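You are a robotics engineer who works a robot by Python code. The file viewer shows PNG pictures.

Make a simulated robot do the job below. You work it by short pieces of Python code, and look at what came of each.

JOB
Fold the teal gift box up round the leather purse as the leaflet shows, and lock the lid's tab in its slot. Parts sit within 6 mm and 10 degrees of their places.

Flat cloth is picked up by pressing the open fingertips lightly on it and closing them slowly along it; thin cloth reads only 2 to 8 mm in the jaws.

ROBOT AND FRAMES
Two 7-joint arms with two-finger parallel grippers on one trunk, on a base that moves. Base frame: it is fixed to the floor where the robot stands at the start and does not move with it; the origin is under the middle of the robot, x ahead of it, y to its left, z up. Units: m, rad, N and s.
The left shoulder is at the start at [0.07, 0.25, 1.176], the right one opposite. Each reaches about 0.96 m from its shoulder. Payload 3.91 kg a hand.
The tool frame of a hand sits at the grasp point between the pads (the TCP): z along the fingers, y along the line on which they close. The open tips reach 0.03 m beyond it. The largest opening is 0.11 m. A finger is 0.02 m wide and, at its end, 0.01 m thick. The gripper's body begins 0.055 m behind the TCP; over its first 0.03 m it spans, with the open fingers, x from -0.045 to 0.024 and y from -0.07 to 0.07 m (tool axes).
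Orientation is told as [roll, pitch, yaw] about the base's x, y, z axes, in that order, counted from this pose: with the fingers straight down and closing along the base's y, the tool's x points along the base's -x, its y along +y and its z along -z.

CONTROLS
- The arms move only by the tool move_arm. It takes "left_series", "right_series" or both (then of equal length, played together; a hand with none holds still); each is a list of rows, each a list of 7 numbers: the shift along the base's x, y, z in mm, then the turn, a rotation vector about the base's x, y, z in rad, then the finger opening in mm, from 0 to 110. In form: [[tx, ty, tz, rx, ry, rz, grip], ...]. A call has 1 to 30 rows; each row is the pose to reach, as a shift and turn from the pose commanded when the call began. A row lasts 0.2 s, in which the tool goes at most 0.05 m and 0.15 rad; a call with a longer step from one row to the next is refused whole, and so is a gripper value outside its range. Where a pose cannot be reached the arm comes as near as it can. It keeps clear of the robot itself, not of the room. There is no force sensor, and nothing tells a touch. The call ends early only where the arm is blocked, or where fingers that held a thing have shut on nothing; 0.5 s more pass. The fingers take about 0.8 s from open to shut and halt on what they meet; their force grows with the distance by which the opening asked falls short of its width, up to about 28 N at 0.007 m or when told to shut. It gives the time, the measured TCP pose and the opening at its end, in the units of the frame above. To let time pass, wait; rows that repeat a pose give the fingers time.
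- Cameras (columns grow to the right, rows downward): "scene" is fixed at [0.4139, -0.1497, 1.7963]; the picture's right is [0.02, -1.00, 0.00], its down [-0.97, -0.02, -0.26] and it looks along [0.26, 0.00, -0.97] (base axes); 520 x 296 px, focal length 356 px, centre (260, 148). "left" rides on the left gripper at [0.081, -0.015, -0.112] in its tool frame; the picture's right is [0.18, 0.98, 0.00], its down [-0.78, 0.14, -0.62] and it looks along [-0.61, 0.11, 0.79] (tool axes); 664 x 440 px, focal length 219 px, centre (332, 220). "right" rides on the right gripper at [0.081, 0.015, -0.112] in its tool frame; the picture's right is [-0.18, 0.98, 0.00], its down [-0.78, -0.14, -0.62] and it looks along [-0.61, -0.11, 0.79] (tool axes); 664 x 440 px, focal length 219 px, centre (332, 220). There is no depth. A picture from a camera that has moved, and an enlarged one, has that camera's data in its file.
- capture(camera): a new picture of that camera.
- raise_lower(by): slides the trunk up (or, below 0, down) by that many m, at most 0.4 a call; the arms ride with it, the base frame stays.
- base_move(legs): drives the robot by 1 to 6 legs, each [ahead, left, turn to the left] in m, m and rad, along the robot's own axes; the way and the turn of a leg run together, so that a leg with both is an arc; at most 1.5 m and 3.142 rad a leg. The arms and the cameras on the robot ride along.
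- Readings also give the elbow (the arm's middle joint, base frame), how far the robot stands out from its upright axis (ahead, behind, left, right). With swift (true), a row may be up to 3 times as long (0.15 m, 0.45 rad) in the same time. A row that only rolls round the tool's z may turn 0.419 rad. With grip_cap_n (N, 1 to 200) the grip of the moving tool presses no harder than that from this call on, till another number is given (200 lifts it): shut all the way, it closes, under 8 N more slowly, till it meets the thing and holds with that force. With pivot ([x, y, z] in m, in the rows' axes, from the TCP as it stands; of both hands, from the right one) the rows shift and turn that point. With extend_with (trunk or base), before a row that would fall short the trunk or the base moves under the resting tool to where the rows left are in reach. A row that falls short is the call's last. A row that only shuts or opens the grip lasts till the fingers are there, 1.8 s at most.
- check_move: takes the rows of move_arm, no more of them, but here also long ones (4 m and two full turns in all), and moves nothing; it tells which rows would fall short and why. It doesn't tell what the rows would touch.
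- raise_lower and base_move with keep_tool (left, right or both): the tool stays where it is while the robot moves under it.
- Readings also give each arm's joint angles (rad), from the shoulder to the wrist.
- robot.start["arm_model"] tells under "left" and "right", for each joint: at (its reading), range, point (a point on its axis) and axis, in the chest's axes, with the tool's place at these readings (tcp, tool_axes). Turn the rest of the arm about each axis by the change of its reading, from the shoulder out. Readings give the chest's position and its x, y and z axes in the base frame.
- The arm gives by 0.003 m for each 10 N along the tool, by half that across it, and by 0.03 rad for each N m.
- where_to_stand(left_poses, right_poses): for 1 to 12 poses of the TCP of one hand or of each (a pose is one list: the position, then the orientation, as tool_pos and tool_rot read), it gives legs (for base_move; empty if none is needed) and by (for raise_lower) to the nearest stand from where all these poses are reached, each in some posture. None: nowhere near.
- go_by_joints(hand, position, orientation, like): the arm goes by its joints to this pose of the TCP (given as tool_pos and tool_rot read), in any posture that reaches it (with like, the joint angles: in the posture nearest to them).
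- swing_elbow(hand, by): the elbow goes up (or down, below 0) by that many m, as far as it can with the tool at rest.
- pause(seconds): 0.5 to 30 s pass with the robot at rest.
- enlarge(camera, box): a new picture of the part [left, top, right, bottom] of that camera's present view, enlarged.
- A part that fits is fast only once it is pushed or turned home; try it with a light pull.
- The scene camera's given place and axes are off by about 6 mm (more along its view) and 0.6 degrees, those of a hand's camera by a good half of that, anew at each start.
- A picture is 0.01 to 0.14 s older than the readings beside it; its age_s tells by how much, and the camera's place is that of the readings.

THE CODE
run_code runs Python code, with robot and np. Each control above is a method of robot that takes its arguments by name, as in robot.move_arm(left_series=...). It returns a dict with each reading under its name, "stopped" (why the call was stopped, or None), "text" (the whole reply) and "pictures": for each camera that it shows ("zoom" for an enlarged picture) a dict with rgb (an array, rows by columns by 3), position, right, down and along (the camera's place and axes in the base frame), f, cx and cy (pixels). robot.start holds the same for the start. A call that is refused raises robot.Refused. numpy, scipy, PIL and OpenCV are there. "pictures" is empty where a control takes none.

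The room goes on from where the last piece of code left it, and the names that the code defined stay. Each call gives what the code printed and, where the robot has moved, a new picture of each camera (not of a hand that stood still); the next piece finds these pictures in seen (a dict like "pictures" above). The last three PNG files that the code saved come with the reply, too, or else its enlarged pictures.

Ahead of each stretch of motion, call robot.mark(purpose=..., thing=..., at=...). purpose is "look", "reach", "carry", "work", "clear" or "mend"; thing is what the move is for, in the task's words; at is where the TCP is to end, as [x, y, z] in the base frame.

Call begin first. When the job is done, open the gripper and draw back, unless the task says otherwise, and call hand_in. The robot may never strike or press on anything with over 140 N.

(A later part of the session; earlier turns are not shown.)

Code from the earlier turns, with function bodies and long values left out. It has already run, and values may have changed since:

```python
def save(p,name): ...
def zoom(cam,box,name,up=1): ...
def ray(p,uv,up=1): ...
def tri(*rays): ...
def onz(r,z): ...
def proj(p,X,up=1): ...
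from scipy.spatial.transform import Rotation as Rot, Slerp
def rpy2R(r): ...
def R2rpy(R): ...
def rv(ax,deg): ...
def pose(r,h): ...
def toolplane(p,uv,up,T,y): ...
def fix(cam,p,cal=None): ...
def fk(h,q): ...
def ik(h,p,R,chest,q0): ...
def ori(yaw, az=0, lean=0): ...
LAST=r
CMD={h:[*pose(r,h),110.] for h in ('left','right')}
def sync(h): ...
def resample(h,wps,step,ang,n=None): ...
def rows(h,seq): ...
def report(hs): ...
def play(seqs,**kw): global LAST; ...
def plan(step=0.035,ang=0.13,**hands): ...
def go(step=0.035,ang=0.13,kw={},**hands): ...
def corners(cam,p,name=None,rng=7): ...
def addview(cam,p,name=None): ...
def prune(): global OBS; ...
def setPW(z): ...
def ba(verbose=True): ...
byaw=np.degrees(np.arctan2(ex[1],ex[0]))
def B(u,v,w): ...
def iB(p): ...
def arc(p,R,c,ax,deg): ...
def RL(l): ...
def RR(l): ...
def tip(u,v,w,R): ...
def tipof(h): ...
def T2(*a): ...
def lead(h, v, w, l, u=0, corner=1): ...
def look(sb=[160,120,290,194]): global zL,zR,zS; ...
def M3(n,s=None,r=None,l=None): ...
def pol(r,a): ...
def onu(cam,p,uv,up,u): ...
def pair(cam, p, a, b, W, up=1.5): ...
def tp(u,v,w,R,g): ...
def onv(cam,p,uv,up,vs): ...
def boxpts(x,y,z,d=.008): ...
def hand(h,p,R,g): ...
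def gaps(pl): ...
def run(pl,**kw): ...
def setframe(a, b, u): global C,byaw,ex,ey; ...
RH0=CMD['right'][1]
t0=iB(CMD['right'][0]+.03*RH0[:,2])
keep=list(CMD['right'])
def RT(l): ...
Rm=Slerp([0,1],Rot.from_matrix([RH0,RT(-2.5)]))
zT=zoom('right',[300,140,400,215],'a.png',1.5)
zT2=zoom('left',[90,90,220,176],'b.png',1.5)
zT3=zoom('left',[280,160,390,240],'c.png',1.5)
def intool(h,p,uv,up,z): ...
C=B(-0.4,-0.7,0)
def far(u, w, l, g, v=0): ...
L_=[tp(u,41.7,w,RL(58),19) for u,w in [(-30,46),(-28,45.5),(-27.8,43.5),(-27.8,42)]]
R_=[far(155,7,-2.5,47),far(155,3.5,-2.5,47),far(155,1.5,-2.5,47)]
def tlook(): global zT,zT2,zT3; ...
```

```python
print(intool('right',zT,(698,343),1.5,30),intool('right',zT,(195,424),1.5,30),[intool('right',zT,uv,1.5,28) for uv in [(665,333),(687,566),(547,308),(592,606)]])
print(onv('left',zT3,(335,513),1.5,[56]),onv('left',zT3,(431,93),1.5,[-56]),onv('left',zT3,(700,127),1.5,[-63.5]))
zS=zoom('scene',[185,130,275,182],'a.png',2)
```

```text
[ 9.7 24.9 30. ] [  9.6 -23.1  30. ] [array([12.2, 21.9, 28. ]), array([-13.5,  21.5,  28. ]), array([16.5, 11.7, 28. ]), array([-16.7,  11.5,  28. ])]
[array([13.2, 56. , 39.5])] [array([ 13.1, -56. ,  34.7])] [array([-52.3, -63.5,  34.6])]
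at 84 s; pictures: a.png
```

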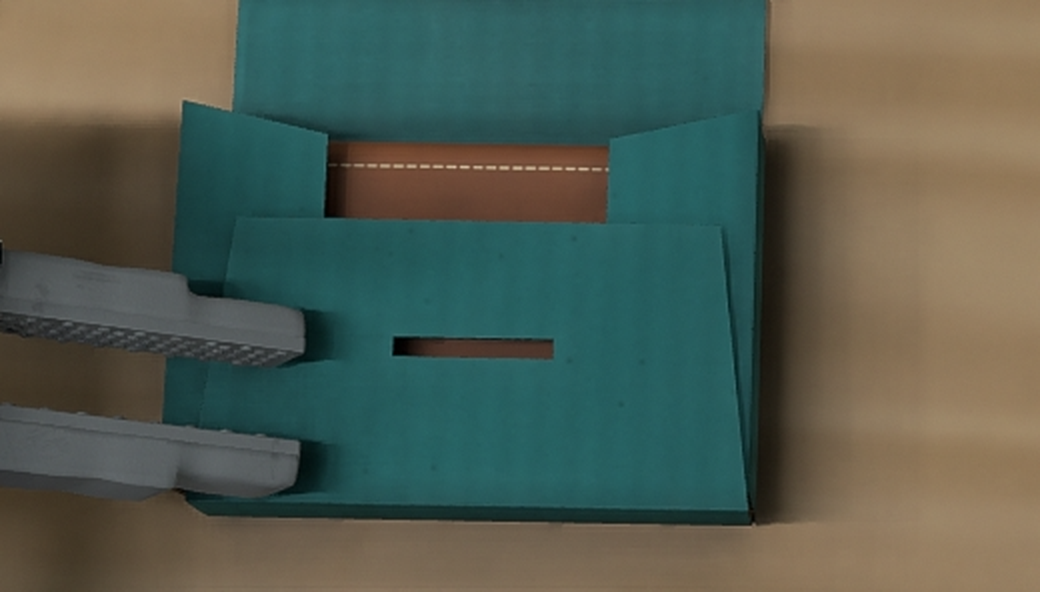

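```python
zL=zT3
M3('frL',(237,217),None,(335,513));M3('frR',(721,227),None,(431,93));M3('crR',(747,511),None,(700,127));M3('slot NL',(392,356),None,(525,377));M3('slot FR',(553,340),None,(525,238))
M3('wLF',(183,100),None,(166,567));M3('wRF',(757,110),None,(318,52))
print('crL',iB(onz(ray(fix('scene',zS),(188,500),2),C[2]+.036)),'bottom',[iB(onz(ray(fix('scene',zS),uv,2),C[2]+.0015)) for uv in [(208,515),(751,525)]])
print('lid',[iB(onz(ray(fix('left',zT2),uv,1.5),C[2]+.0028)) for uv in [(278,412),(362,250),(799,34)]])
```

```text
frL [14.6 55.5 38.8] [1.3, 1.3]
frR [ 14.4 -55.4  35.6] [1.4, 1.4]
crR [-51.1 -62.5  35.8] [0.9, 0.9]
slot NL [-17.   18.8  38.3] [1.0, 1.0]
slot FR [-12.7 -17.6  36.9] [1.1, 1.1]
wLF [42.9 69.6 35. ] [1.7, 1.7]
wRF [ 42.7 -63.2  33.4] [1.7, 1.7]
crL [-49.4  63.5  36. ] bottom [array([-46.7,  64.5,   1.5]), array([-47.4, -62.7,   1.5])]
lid [array([146.1,   9.6,   2.8]), array([146. , -16.1,   2.8]), array([106.5, -65.6,   2.8])]
at 84 s; pictures: none, as the robot has not moved
```

```python
R_=[far(u,w,l,47) for u,w,l in [(153,1.1,-2.7),(151.2,1.1,-2.7),(150.7,2.2,-1.4),(150.3,3.5,0.2),(149.6,5.1,1.95),(148.4,7.1,4.1)]]
robot.mark(purpose='work',thing="lid's tab",at=R_[-1][0].tolist())
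r=run({'right':R_});tlook()
```

```text
every row is in reach gaps [78, 76, 74, 71, 68, 64]
t 85.5
right pos [ 0.7484 -0.0585  0.8846] rot [  4.1  -0.1 -90. ] err mm [-0.3  0.  -0. ] deg [-0.06 -0.03 -0.1 ] open 0.0469 q [1.384, 0.291, -1.569, 1.489, -1.817, 1.478, -0.361] elbow [0.5806, -0.3988, 1.105]
tips [-27.4  40.7  42.7] [124.7  -0.    5.4]
at 86 s; pictures: scene, right, a.png, b.png, c.png
```

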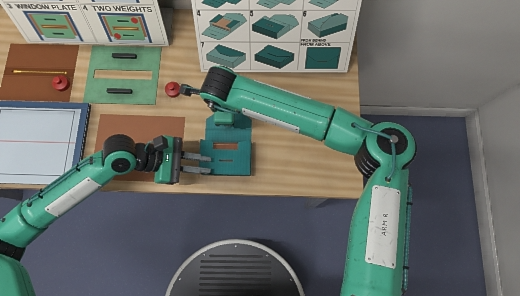

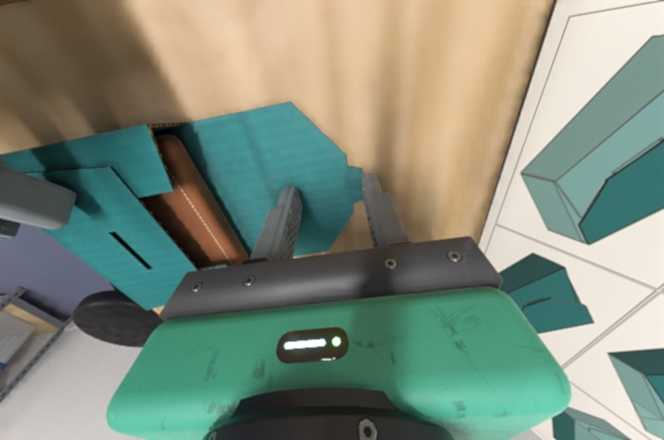

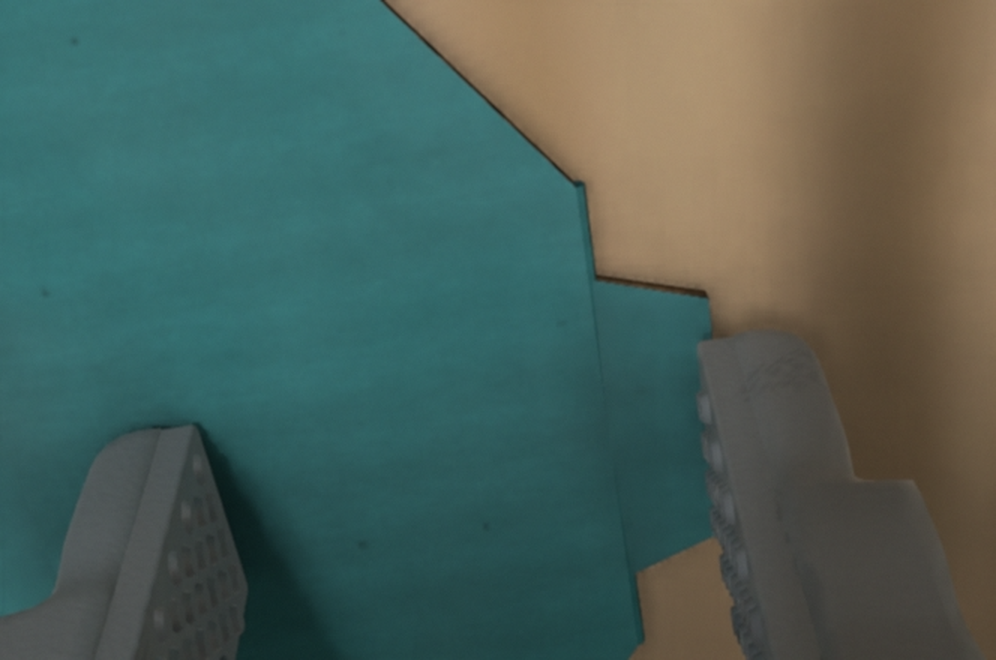

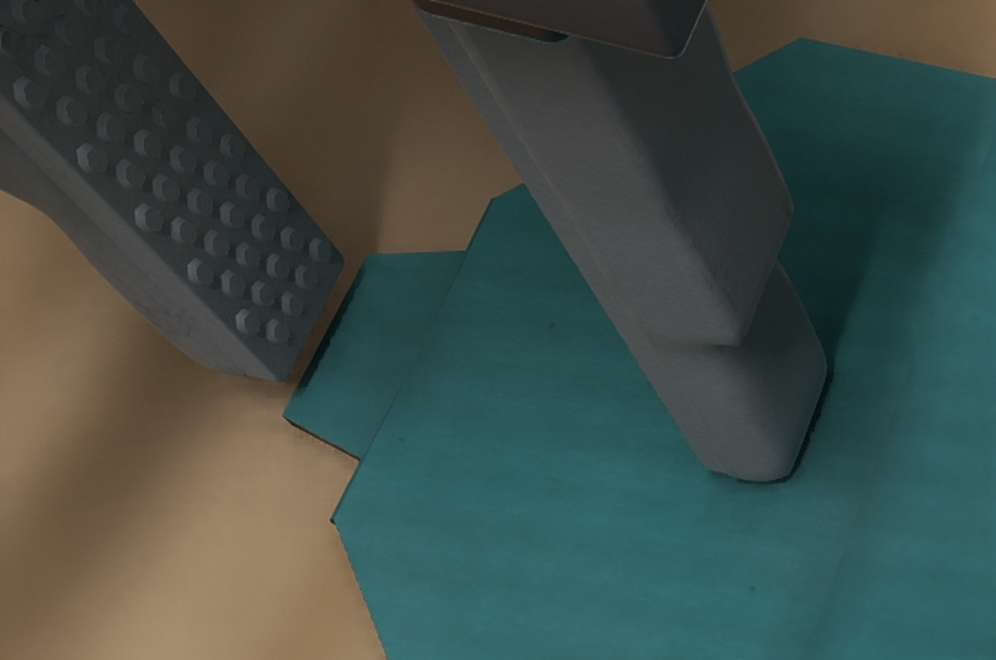

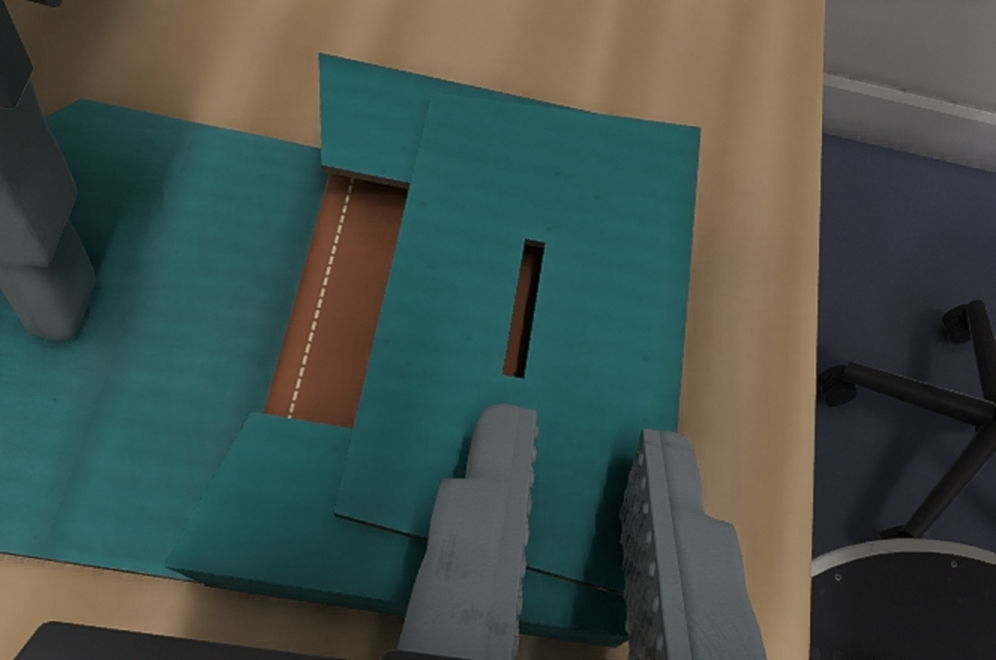

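```python
R_=[far(u,w,l,g) for u,w,l,g in [(152,6,2,47),(153.5,3,-0.8,47),(153.3,0,-2,47),(150.3,0,-2,41)]]
R_[-1]=(*R_[-2][:2],41)
robot.mark(purpose='mend',thing="lid's tab",at=R_[-1][0].tolist())
r=run({'right':R_});tlook()
```

```text
every row is in reach gaps [70, 75, 76, 76]
t 87.0
right pos [ 0.7559 -0.0575  0.8813] rot [ -2.   0. -90.] err mm [-0.8  1.   1.2] deg [-0.    0.01 -0.1 ] open 0.0418 q [1.374, 0.26, -1.548, 1.379, -1.723, 1.522, -0.45] elbow [0.5825, -0.3853, 1.1029]
tips [-27.4  40.8  42.7] [129.   1.   2.]
at 87 s; pictures: scene, right, a.png, b.png, c.png
```

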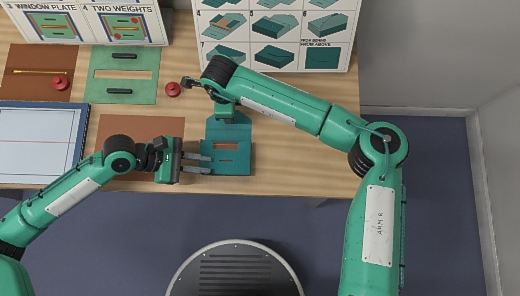

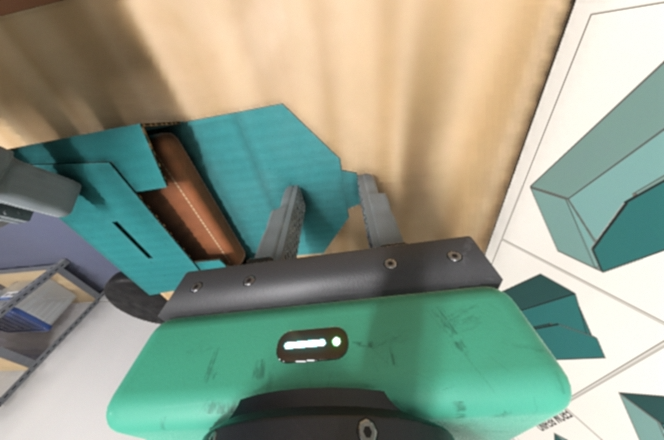

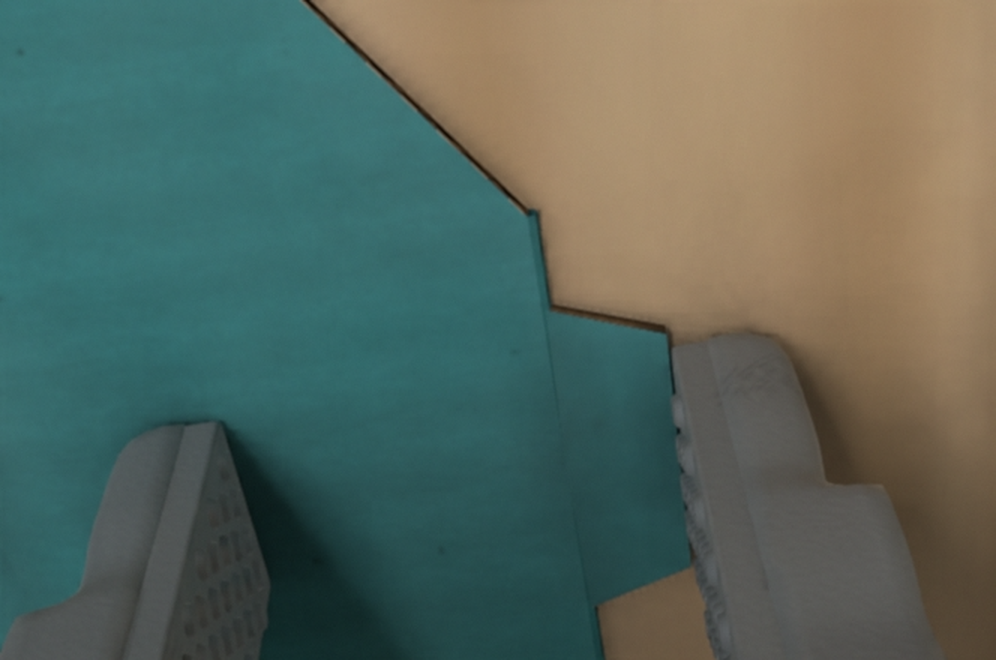

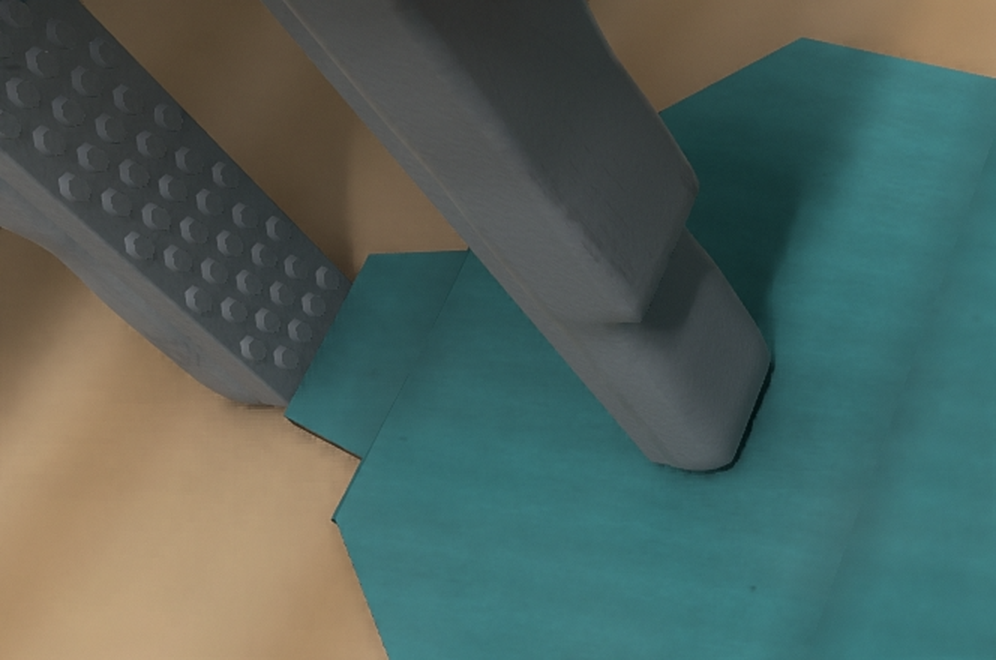

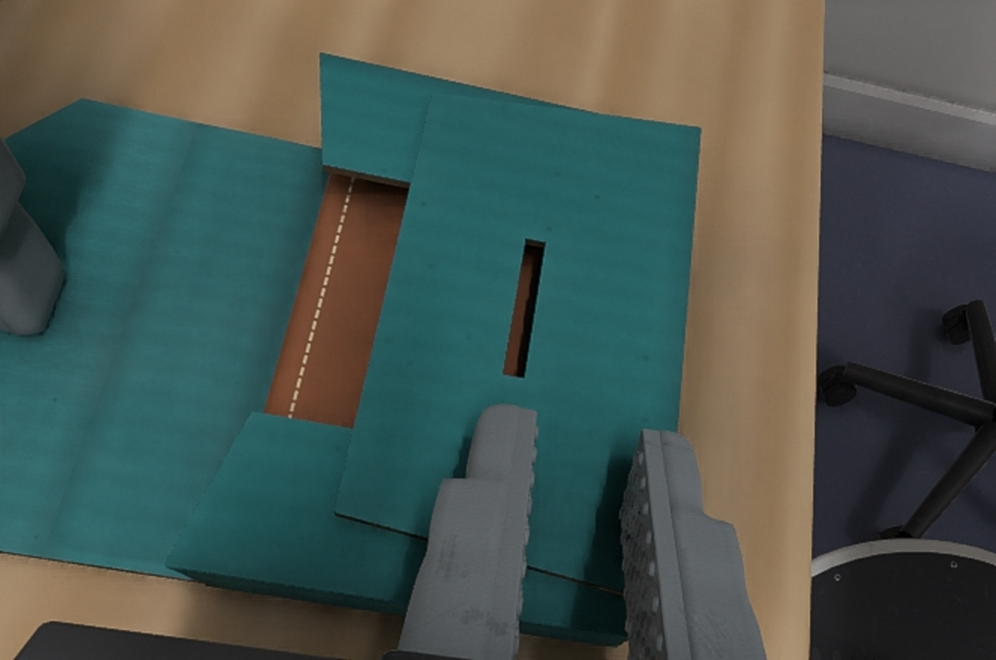

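```python
R_=[(*far(149.8,w,l,40)[:2],33) for w,l in [(0.6,-0.9),(1.2,0),(2.8,2.0),(5,4.7),(7.5,7.9)]]
robot.mark(purpose='work',thing="lid's tab",at=R_[-1][0].tolist())
r=run({'right':R_},grip_cap_n=6);tlook()
```

```text
every row is in reach gaps [74, 73, 70, 66, 62]
t 88.6
right pos [ 0.7507 -0.0585  0.8844] rot [  7.4   0.1 -89.6] err mm [-1.   0.   0.6] deg [0.11 0.51 0.31] open 0.0331 q [1.388, 0.302, -1.581, 1.52, -1.868, 1.45, -0.337] elbow [0.5807, -0.3972, 1.1043]
tips [-27.5  40.8  42.7] [128.7   0.1   5.3]
at 89 s; pictures: scene, right, a.png, b.png, c.png
```

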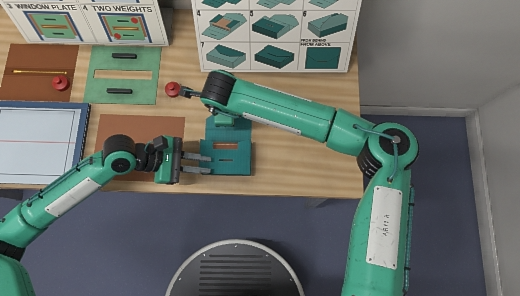

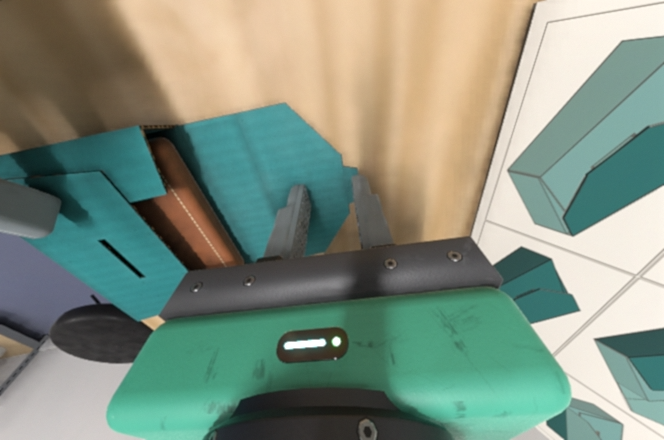

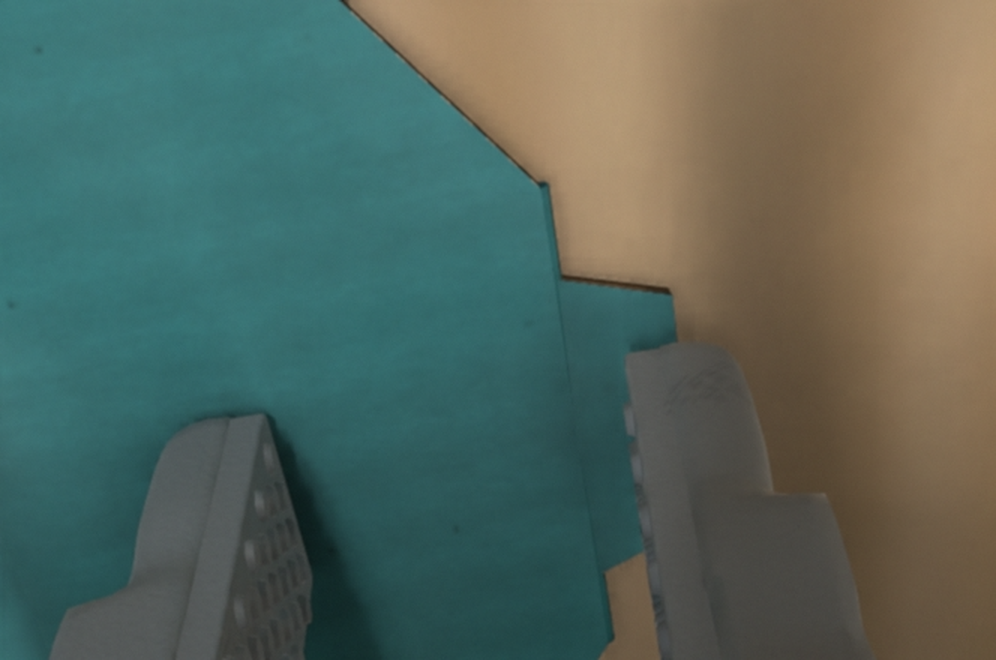

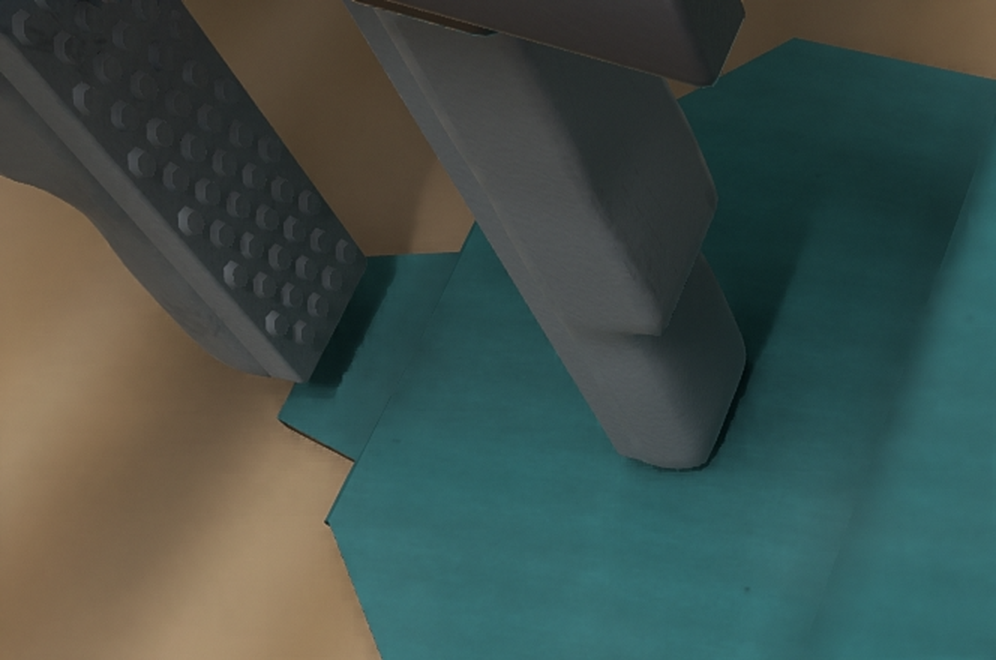

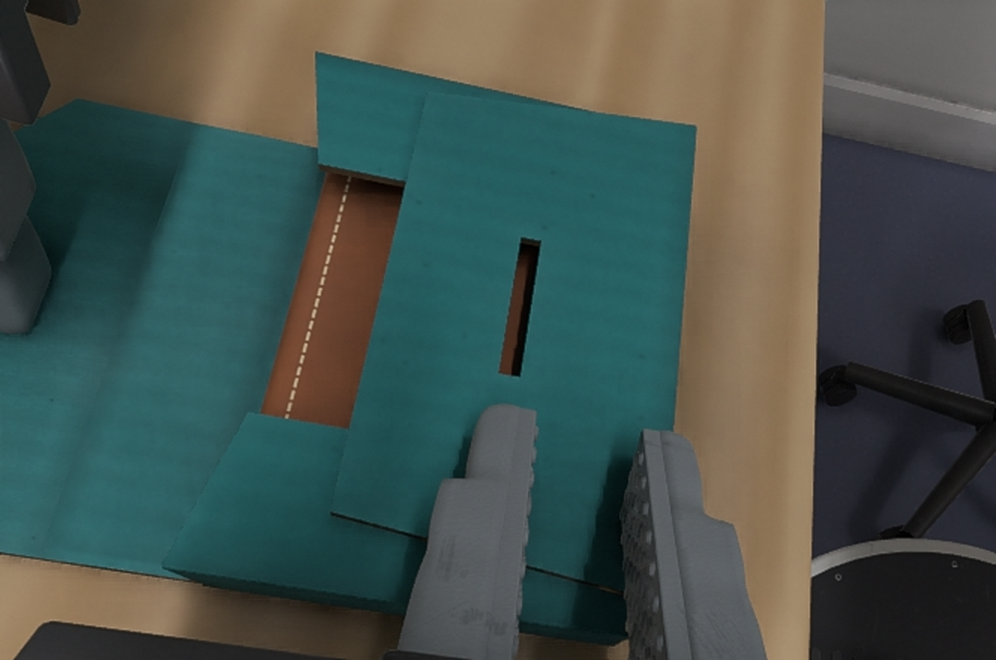

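```python
def RE(l): return ori(byaw-180,byaw+180,l)
Rm=Slerp([0,1],Rot.from_matrix([CMD['right'][1],RE(0)]))
pl=plan(step=.03,ang=.145,right=[tp(134,0,14,Rm(.12).as_matrix(),36),tp(152,0,13,Rm(.88).as_matrix(),42),tp(153.5,0,7,RE(0),42)])
robot.mark(purpose='mend',thing="lid's tab",at=tip(153,0,1,RE(0)).tolist())
r=run(pl,grip_cap_n=200);tlook()
```

```text
every row is in reach gaps [64, 63, 58, 57, 61, 66, 67, 65, 62, 64, 69, 73]
t 91.6
right pos [ 0.7792 -0.0577  0.8861] rot [  0.1  -0.1 180. ] err mm [-0.2  0.8 -0.2] deg [-0.11  0.11 -0.06] open 0.0423 q [1.312, 0.234, -1.431, 1.319, -1.836, 1.585, 1.068] elbow [0.5797, -0.3734, 1.0778]
tips [-27.2  40.8  42.7] [153.3   0.7   6.8]
at 92 s; pictures: scene, right, a.png, b.png, c.png
```

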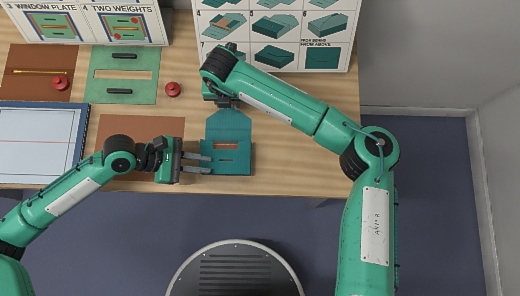

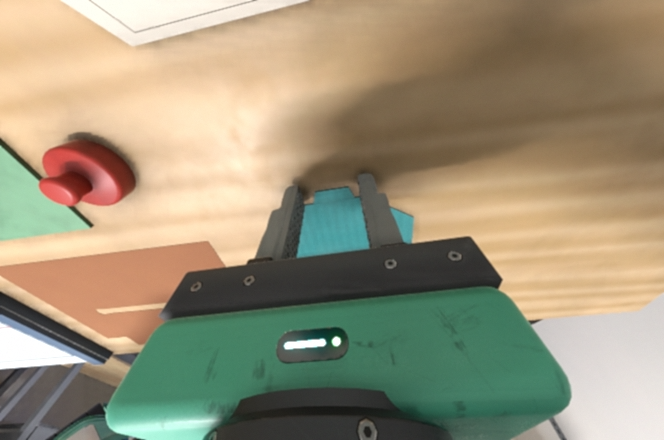

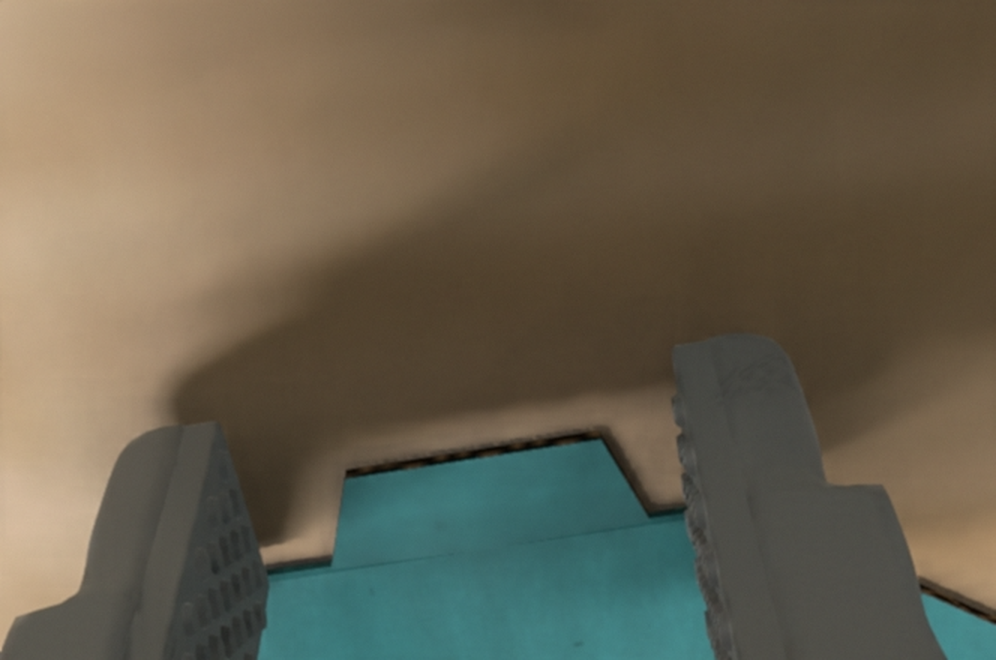

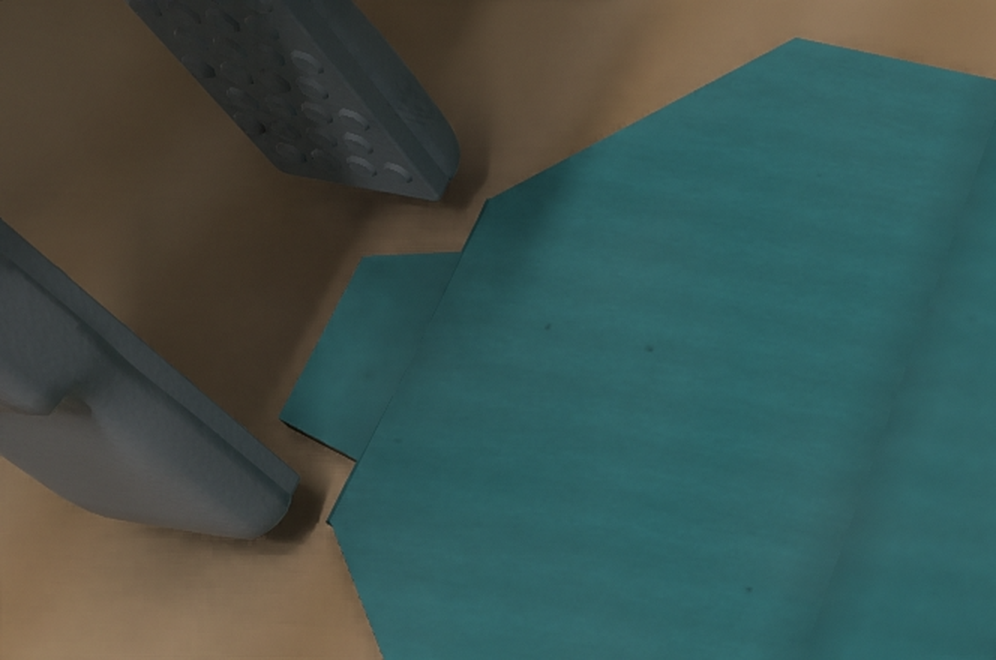

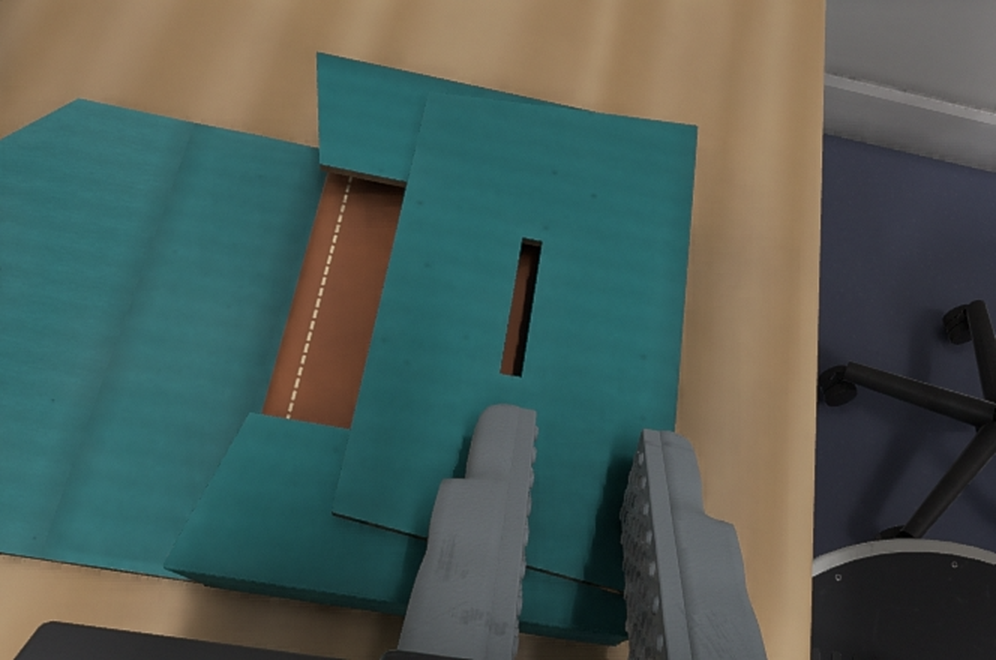

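```python
print(intool('right',zT,(673,347),1.5,30),intool('right',zT,(218,421),1.5,30),intool('right',zT,(270,583),1.5,30))
tt=[intool('right',zT,uv,1.5,34.2) for uv in [(345,478),(601,439),(332,564),(649,516)]];print(tt)
def nearedge(u,w,l,g,v=0):
    R=RE(l);return (B(u,v,w)-R@np.array([-.01,0,.03]),R,g)
ush=153.5+(tt[2][0]+tt[3][0])/2;vt=-((tt[2][1]+tt[3][1])/2-0.9);print(ush,vt)
ue=ush+1.3
R_=[nearedge(ue,3.5,2,40,vt),nearedge(ue,0.1,3,38,vt),nearedge(ue,0.1,3,24,vt)]
r=run({'right':R_},grip_cap_n=6);tlook()
```

```text
[ 9.6 22.  30. ] [  9.7 -21.3  30. ] [ -9.2 -21.1  30. ]
[array([ -1. , -11.6,  34.2]), array([-1.1, 14.2, 34.2]), array([-10.8, -15.2,  34.2]), array([-10.8,  17.8,  34.2])]
142.7 -0.4000000000000007
every row is in reach gaps [70, 68, 68]
t 93.3
right pos [ 0.7776 -0.0586  0.8804] rot [  0.1   2.9 180. ] err mm [-0.7  0.3  0.5] deg [-0.06  0.08 -0.06] open 0.0314 q [1.306, 0.25, -1.443, 1.363, -1.883, 1.552, 1.096] elbow [0.578, -0.3808, 1.0771]
tips [-27.2  40.7  42.7] [153.3  -0.1   1.1]
at 93 s; pictures: scene, right, a.png, b.png, c.png
```

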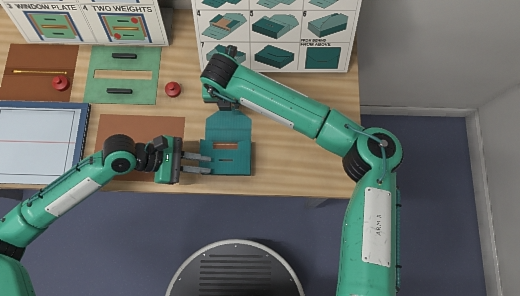

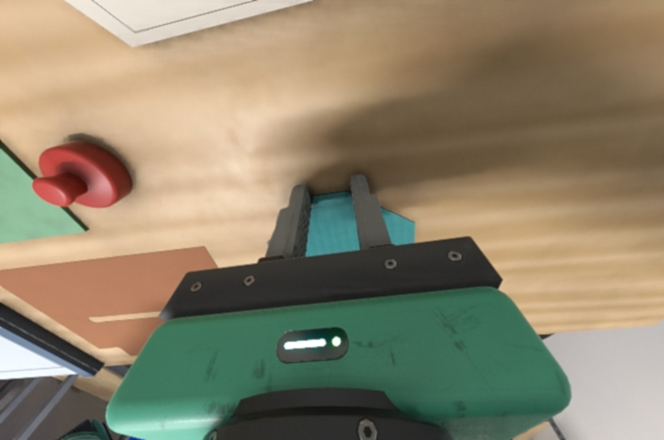

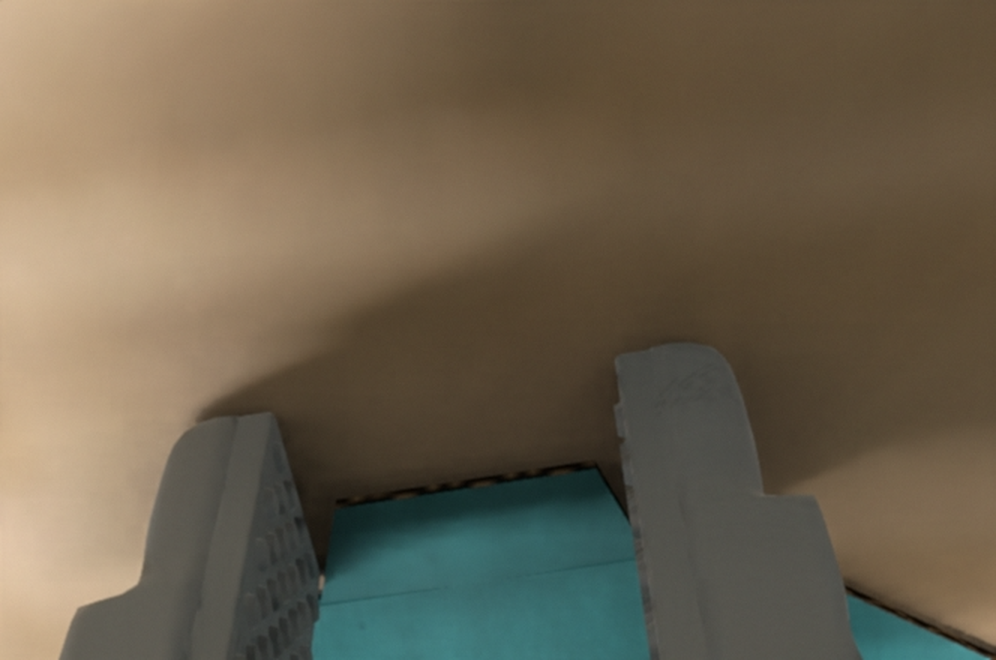

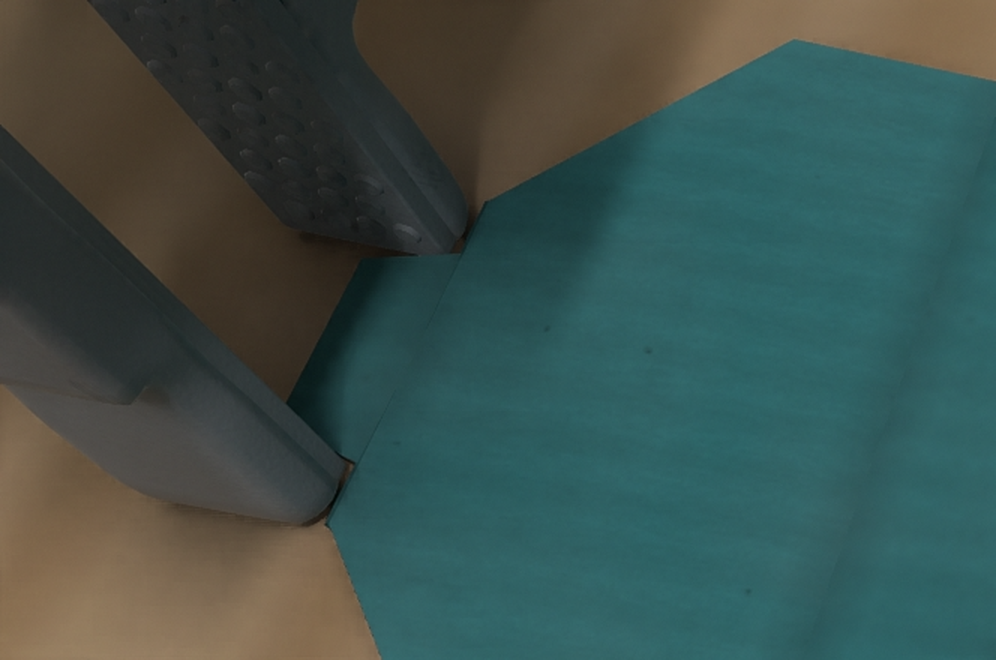

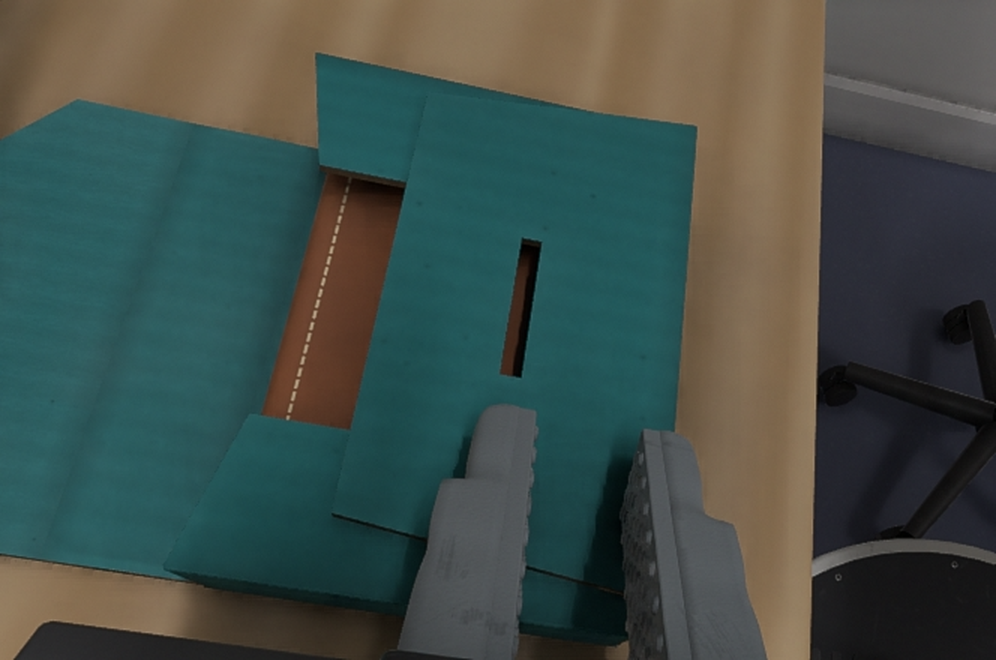

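```python
def chain(a,b,L=61,u0=48.6):
    a_,p_=np.radians(a),np.radians(a+b);return u0+34.4*np.cos(a_)+L*np.cos(p_),1.0+34.4*np.sin(a_)+L*np.sin(p_)
R_=[]
for a,b,l in [(1,1,5),(4,4,11),(9,8,18),(15,13,26),(22,17,34),(31,20,42),(41,22,49),(51,24,55),(61,25,60),(70,26,63),(77,27,65),(80,27,66)]:
    R_.append(nearedge(*chain(a,b),l,24,vt))
robot.mark(purpose='work',thing='gift box back wall and lid',at=R_[-1][0].tolist())
r=run({'right':R_})
zT=zoom('right',[250,120,420,240],'a.png',1.5);zL=zoom('left',[120,0,440,230],'c.png',1.5)
```

```text
every row is in reach gaps [65, 55, 45, 36, 31, 31, 28, 28, 28, 25, 22, 20]
STOPPED time_s: 95.3
left_tool_pos: [0.5985, 0.0076, 0.9079]
left_tool_rot: [0.006, 1.018, 1.579]
left_opening: 0.0188
left_joint angles: [0.611, 0.757, -0.871, 2.063, 1.571, -0.96, 2.433]
left_elbow: [0.3813, 0.4606, 0.9347]
right_tool_pos: [0.7374, -0.0587, 0.9352]
right_tool_rot: [0.005, 0.651, -3.133]
right_opening: 0.0241
right_joint angles: [1.356, 0.372, -1.56, 1.864, -2.435, 1.518, 1.508]
right_elbow: [0.57, -0.4282, 1.0992]
right joints allow a turn about the tool's z of: [1.92, -5.061]
trunk travel left (down, up): [-0.612, 0.328]
robot x, y, heading: [0.1324, -0.049, -0.003]
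stands out: [0.635, 0.29, 0.598, 0.437]
chest position: [0.1326, -0.0487, 1.1762]
chest axes: [[1.0, -0.0001, -0.0035], [0.0001, 1.0, -0.0007], [0.0035, 0.0007, 1.0]]
stopped in row 6 (right hand): the held thing left the tool; the commanded pose is now the measured one
right pos [ 0.7374 -0.0587  0.9352] rot [   0.3   37.3 -179.5] err mm [ 98.1   0.4 -28.6] deg [-0.32 28.7   0.17] open 0.0241 q [1.356, 0.372, -1.56, 1.864, -2.435, 1.518, 1.508] elbow [0.57, -0.4282, 1.0992]
Traceback (most recent call last):
  File "code64", line 7, in <module>
    r=run({'right':R_})
  File "code48", line 17, in run
    r=play(pl,**kw);print('tips',tipof('left'),tipof('right'));return r
  File "code10", line 29, in play
    raise RuntimeError(r['stopped'])
RuntimeError: stopped in row 6 (right hand): the held thing left the tool; the commanded pose is now the measured one
at 95 s; pictures: scene, right
```

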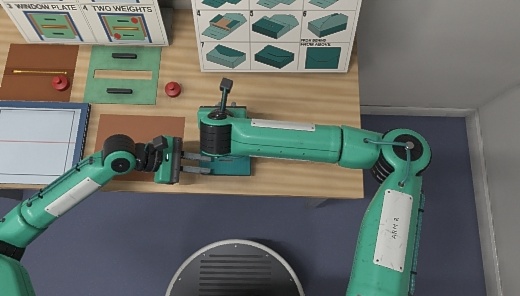

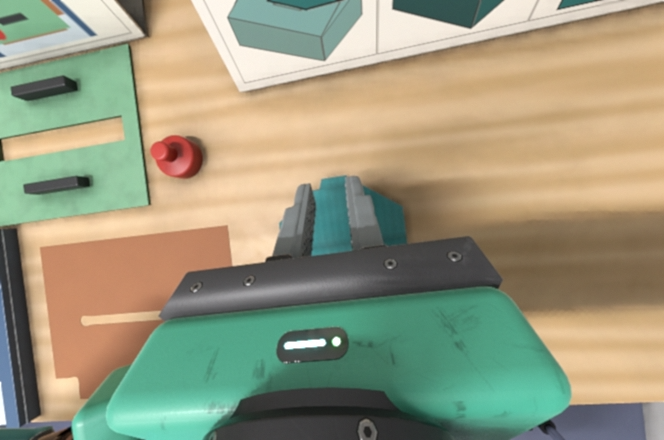

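```python
tlook();print(tipof('right'))
```

```text
[129.7  -0.2  62. ]
at 95 s; pictures: a.png, b.png, c.png
```

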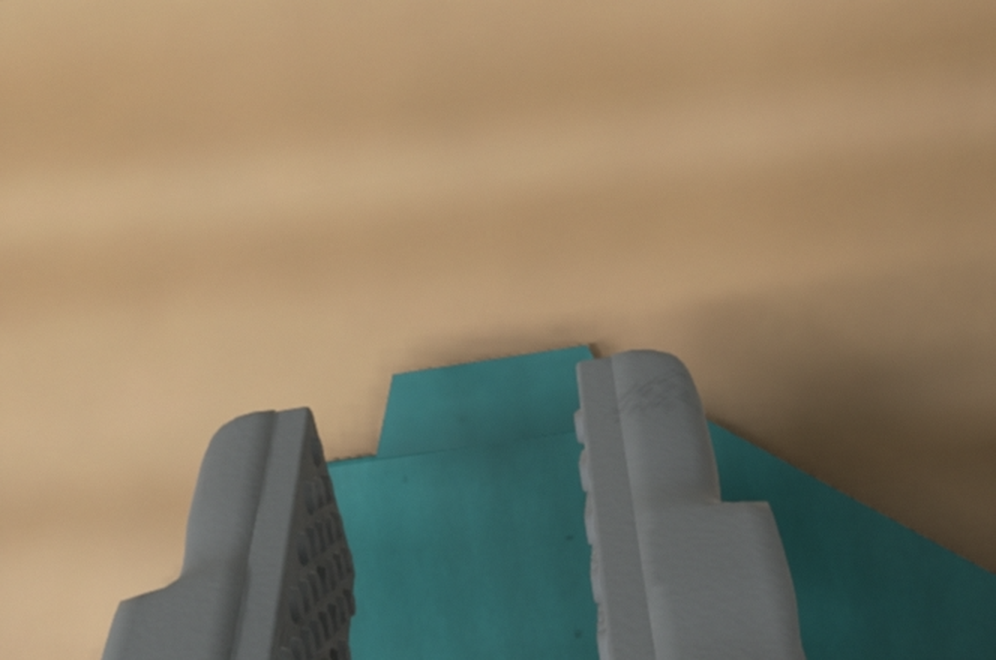

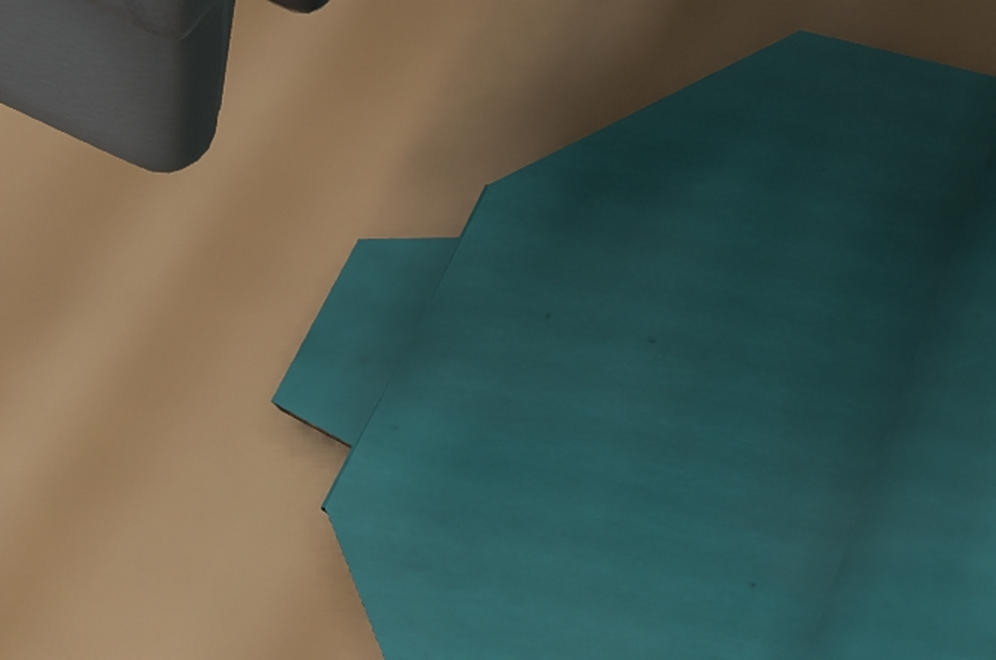

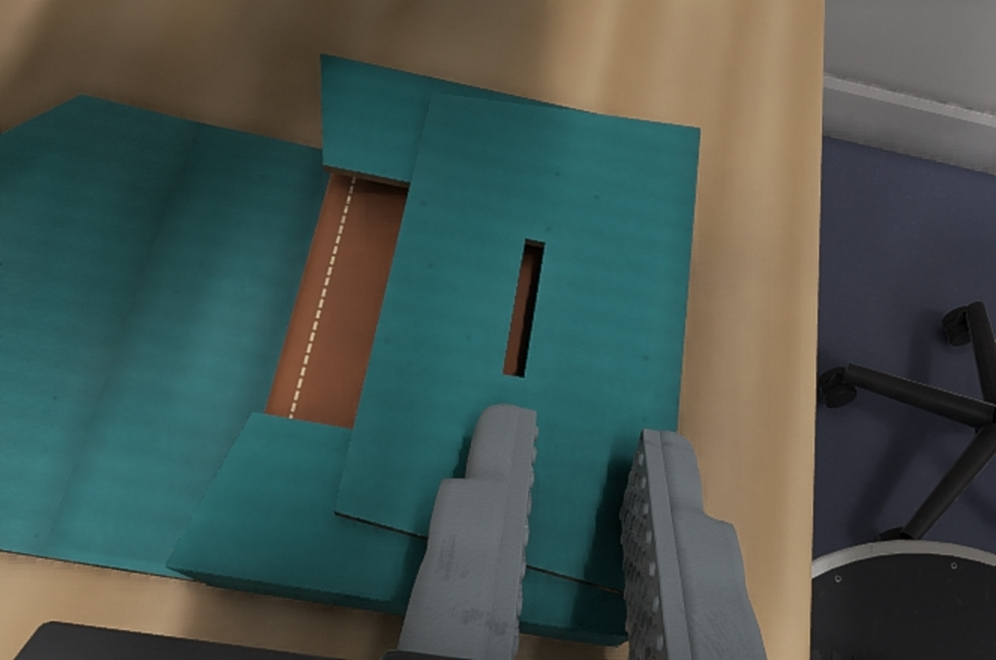

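```python
pl=plan(step=.03,ang=.145,right=[nearedge(143,28,10,42,vt),nearedge(145,10,-6,42,vt),nearedge(145,4,-6,42,vt)])
robot.mark(purpose='mend',thing="lid's tab",at=pl['right'][-1][0].tolist())
r=run(pl,grip_cap_n=12);tlook()
```

```text
every row is in reach gaps [31, 35, 44, 57, 68, 80, 84]
t 97.1
right pos [ 0.7831 -0.0588  0.8818] rot [  0.1  -5.7 179.9] err mm [-0.9  0.1 -0.3] deg [-0.11 -0.27 -0.16] open 0.0412 q [1.311, 0.199, -1.417, 1.218, -1.765, 1.63, 1.002] elbow [0.5813, -0.3598, 1.0781]
tips [-27.2  40.8  42.8] [154.2  -0.4   2.7]
at 97 s; pictures: scene, right, a.png, b.png, c.png
```

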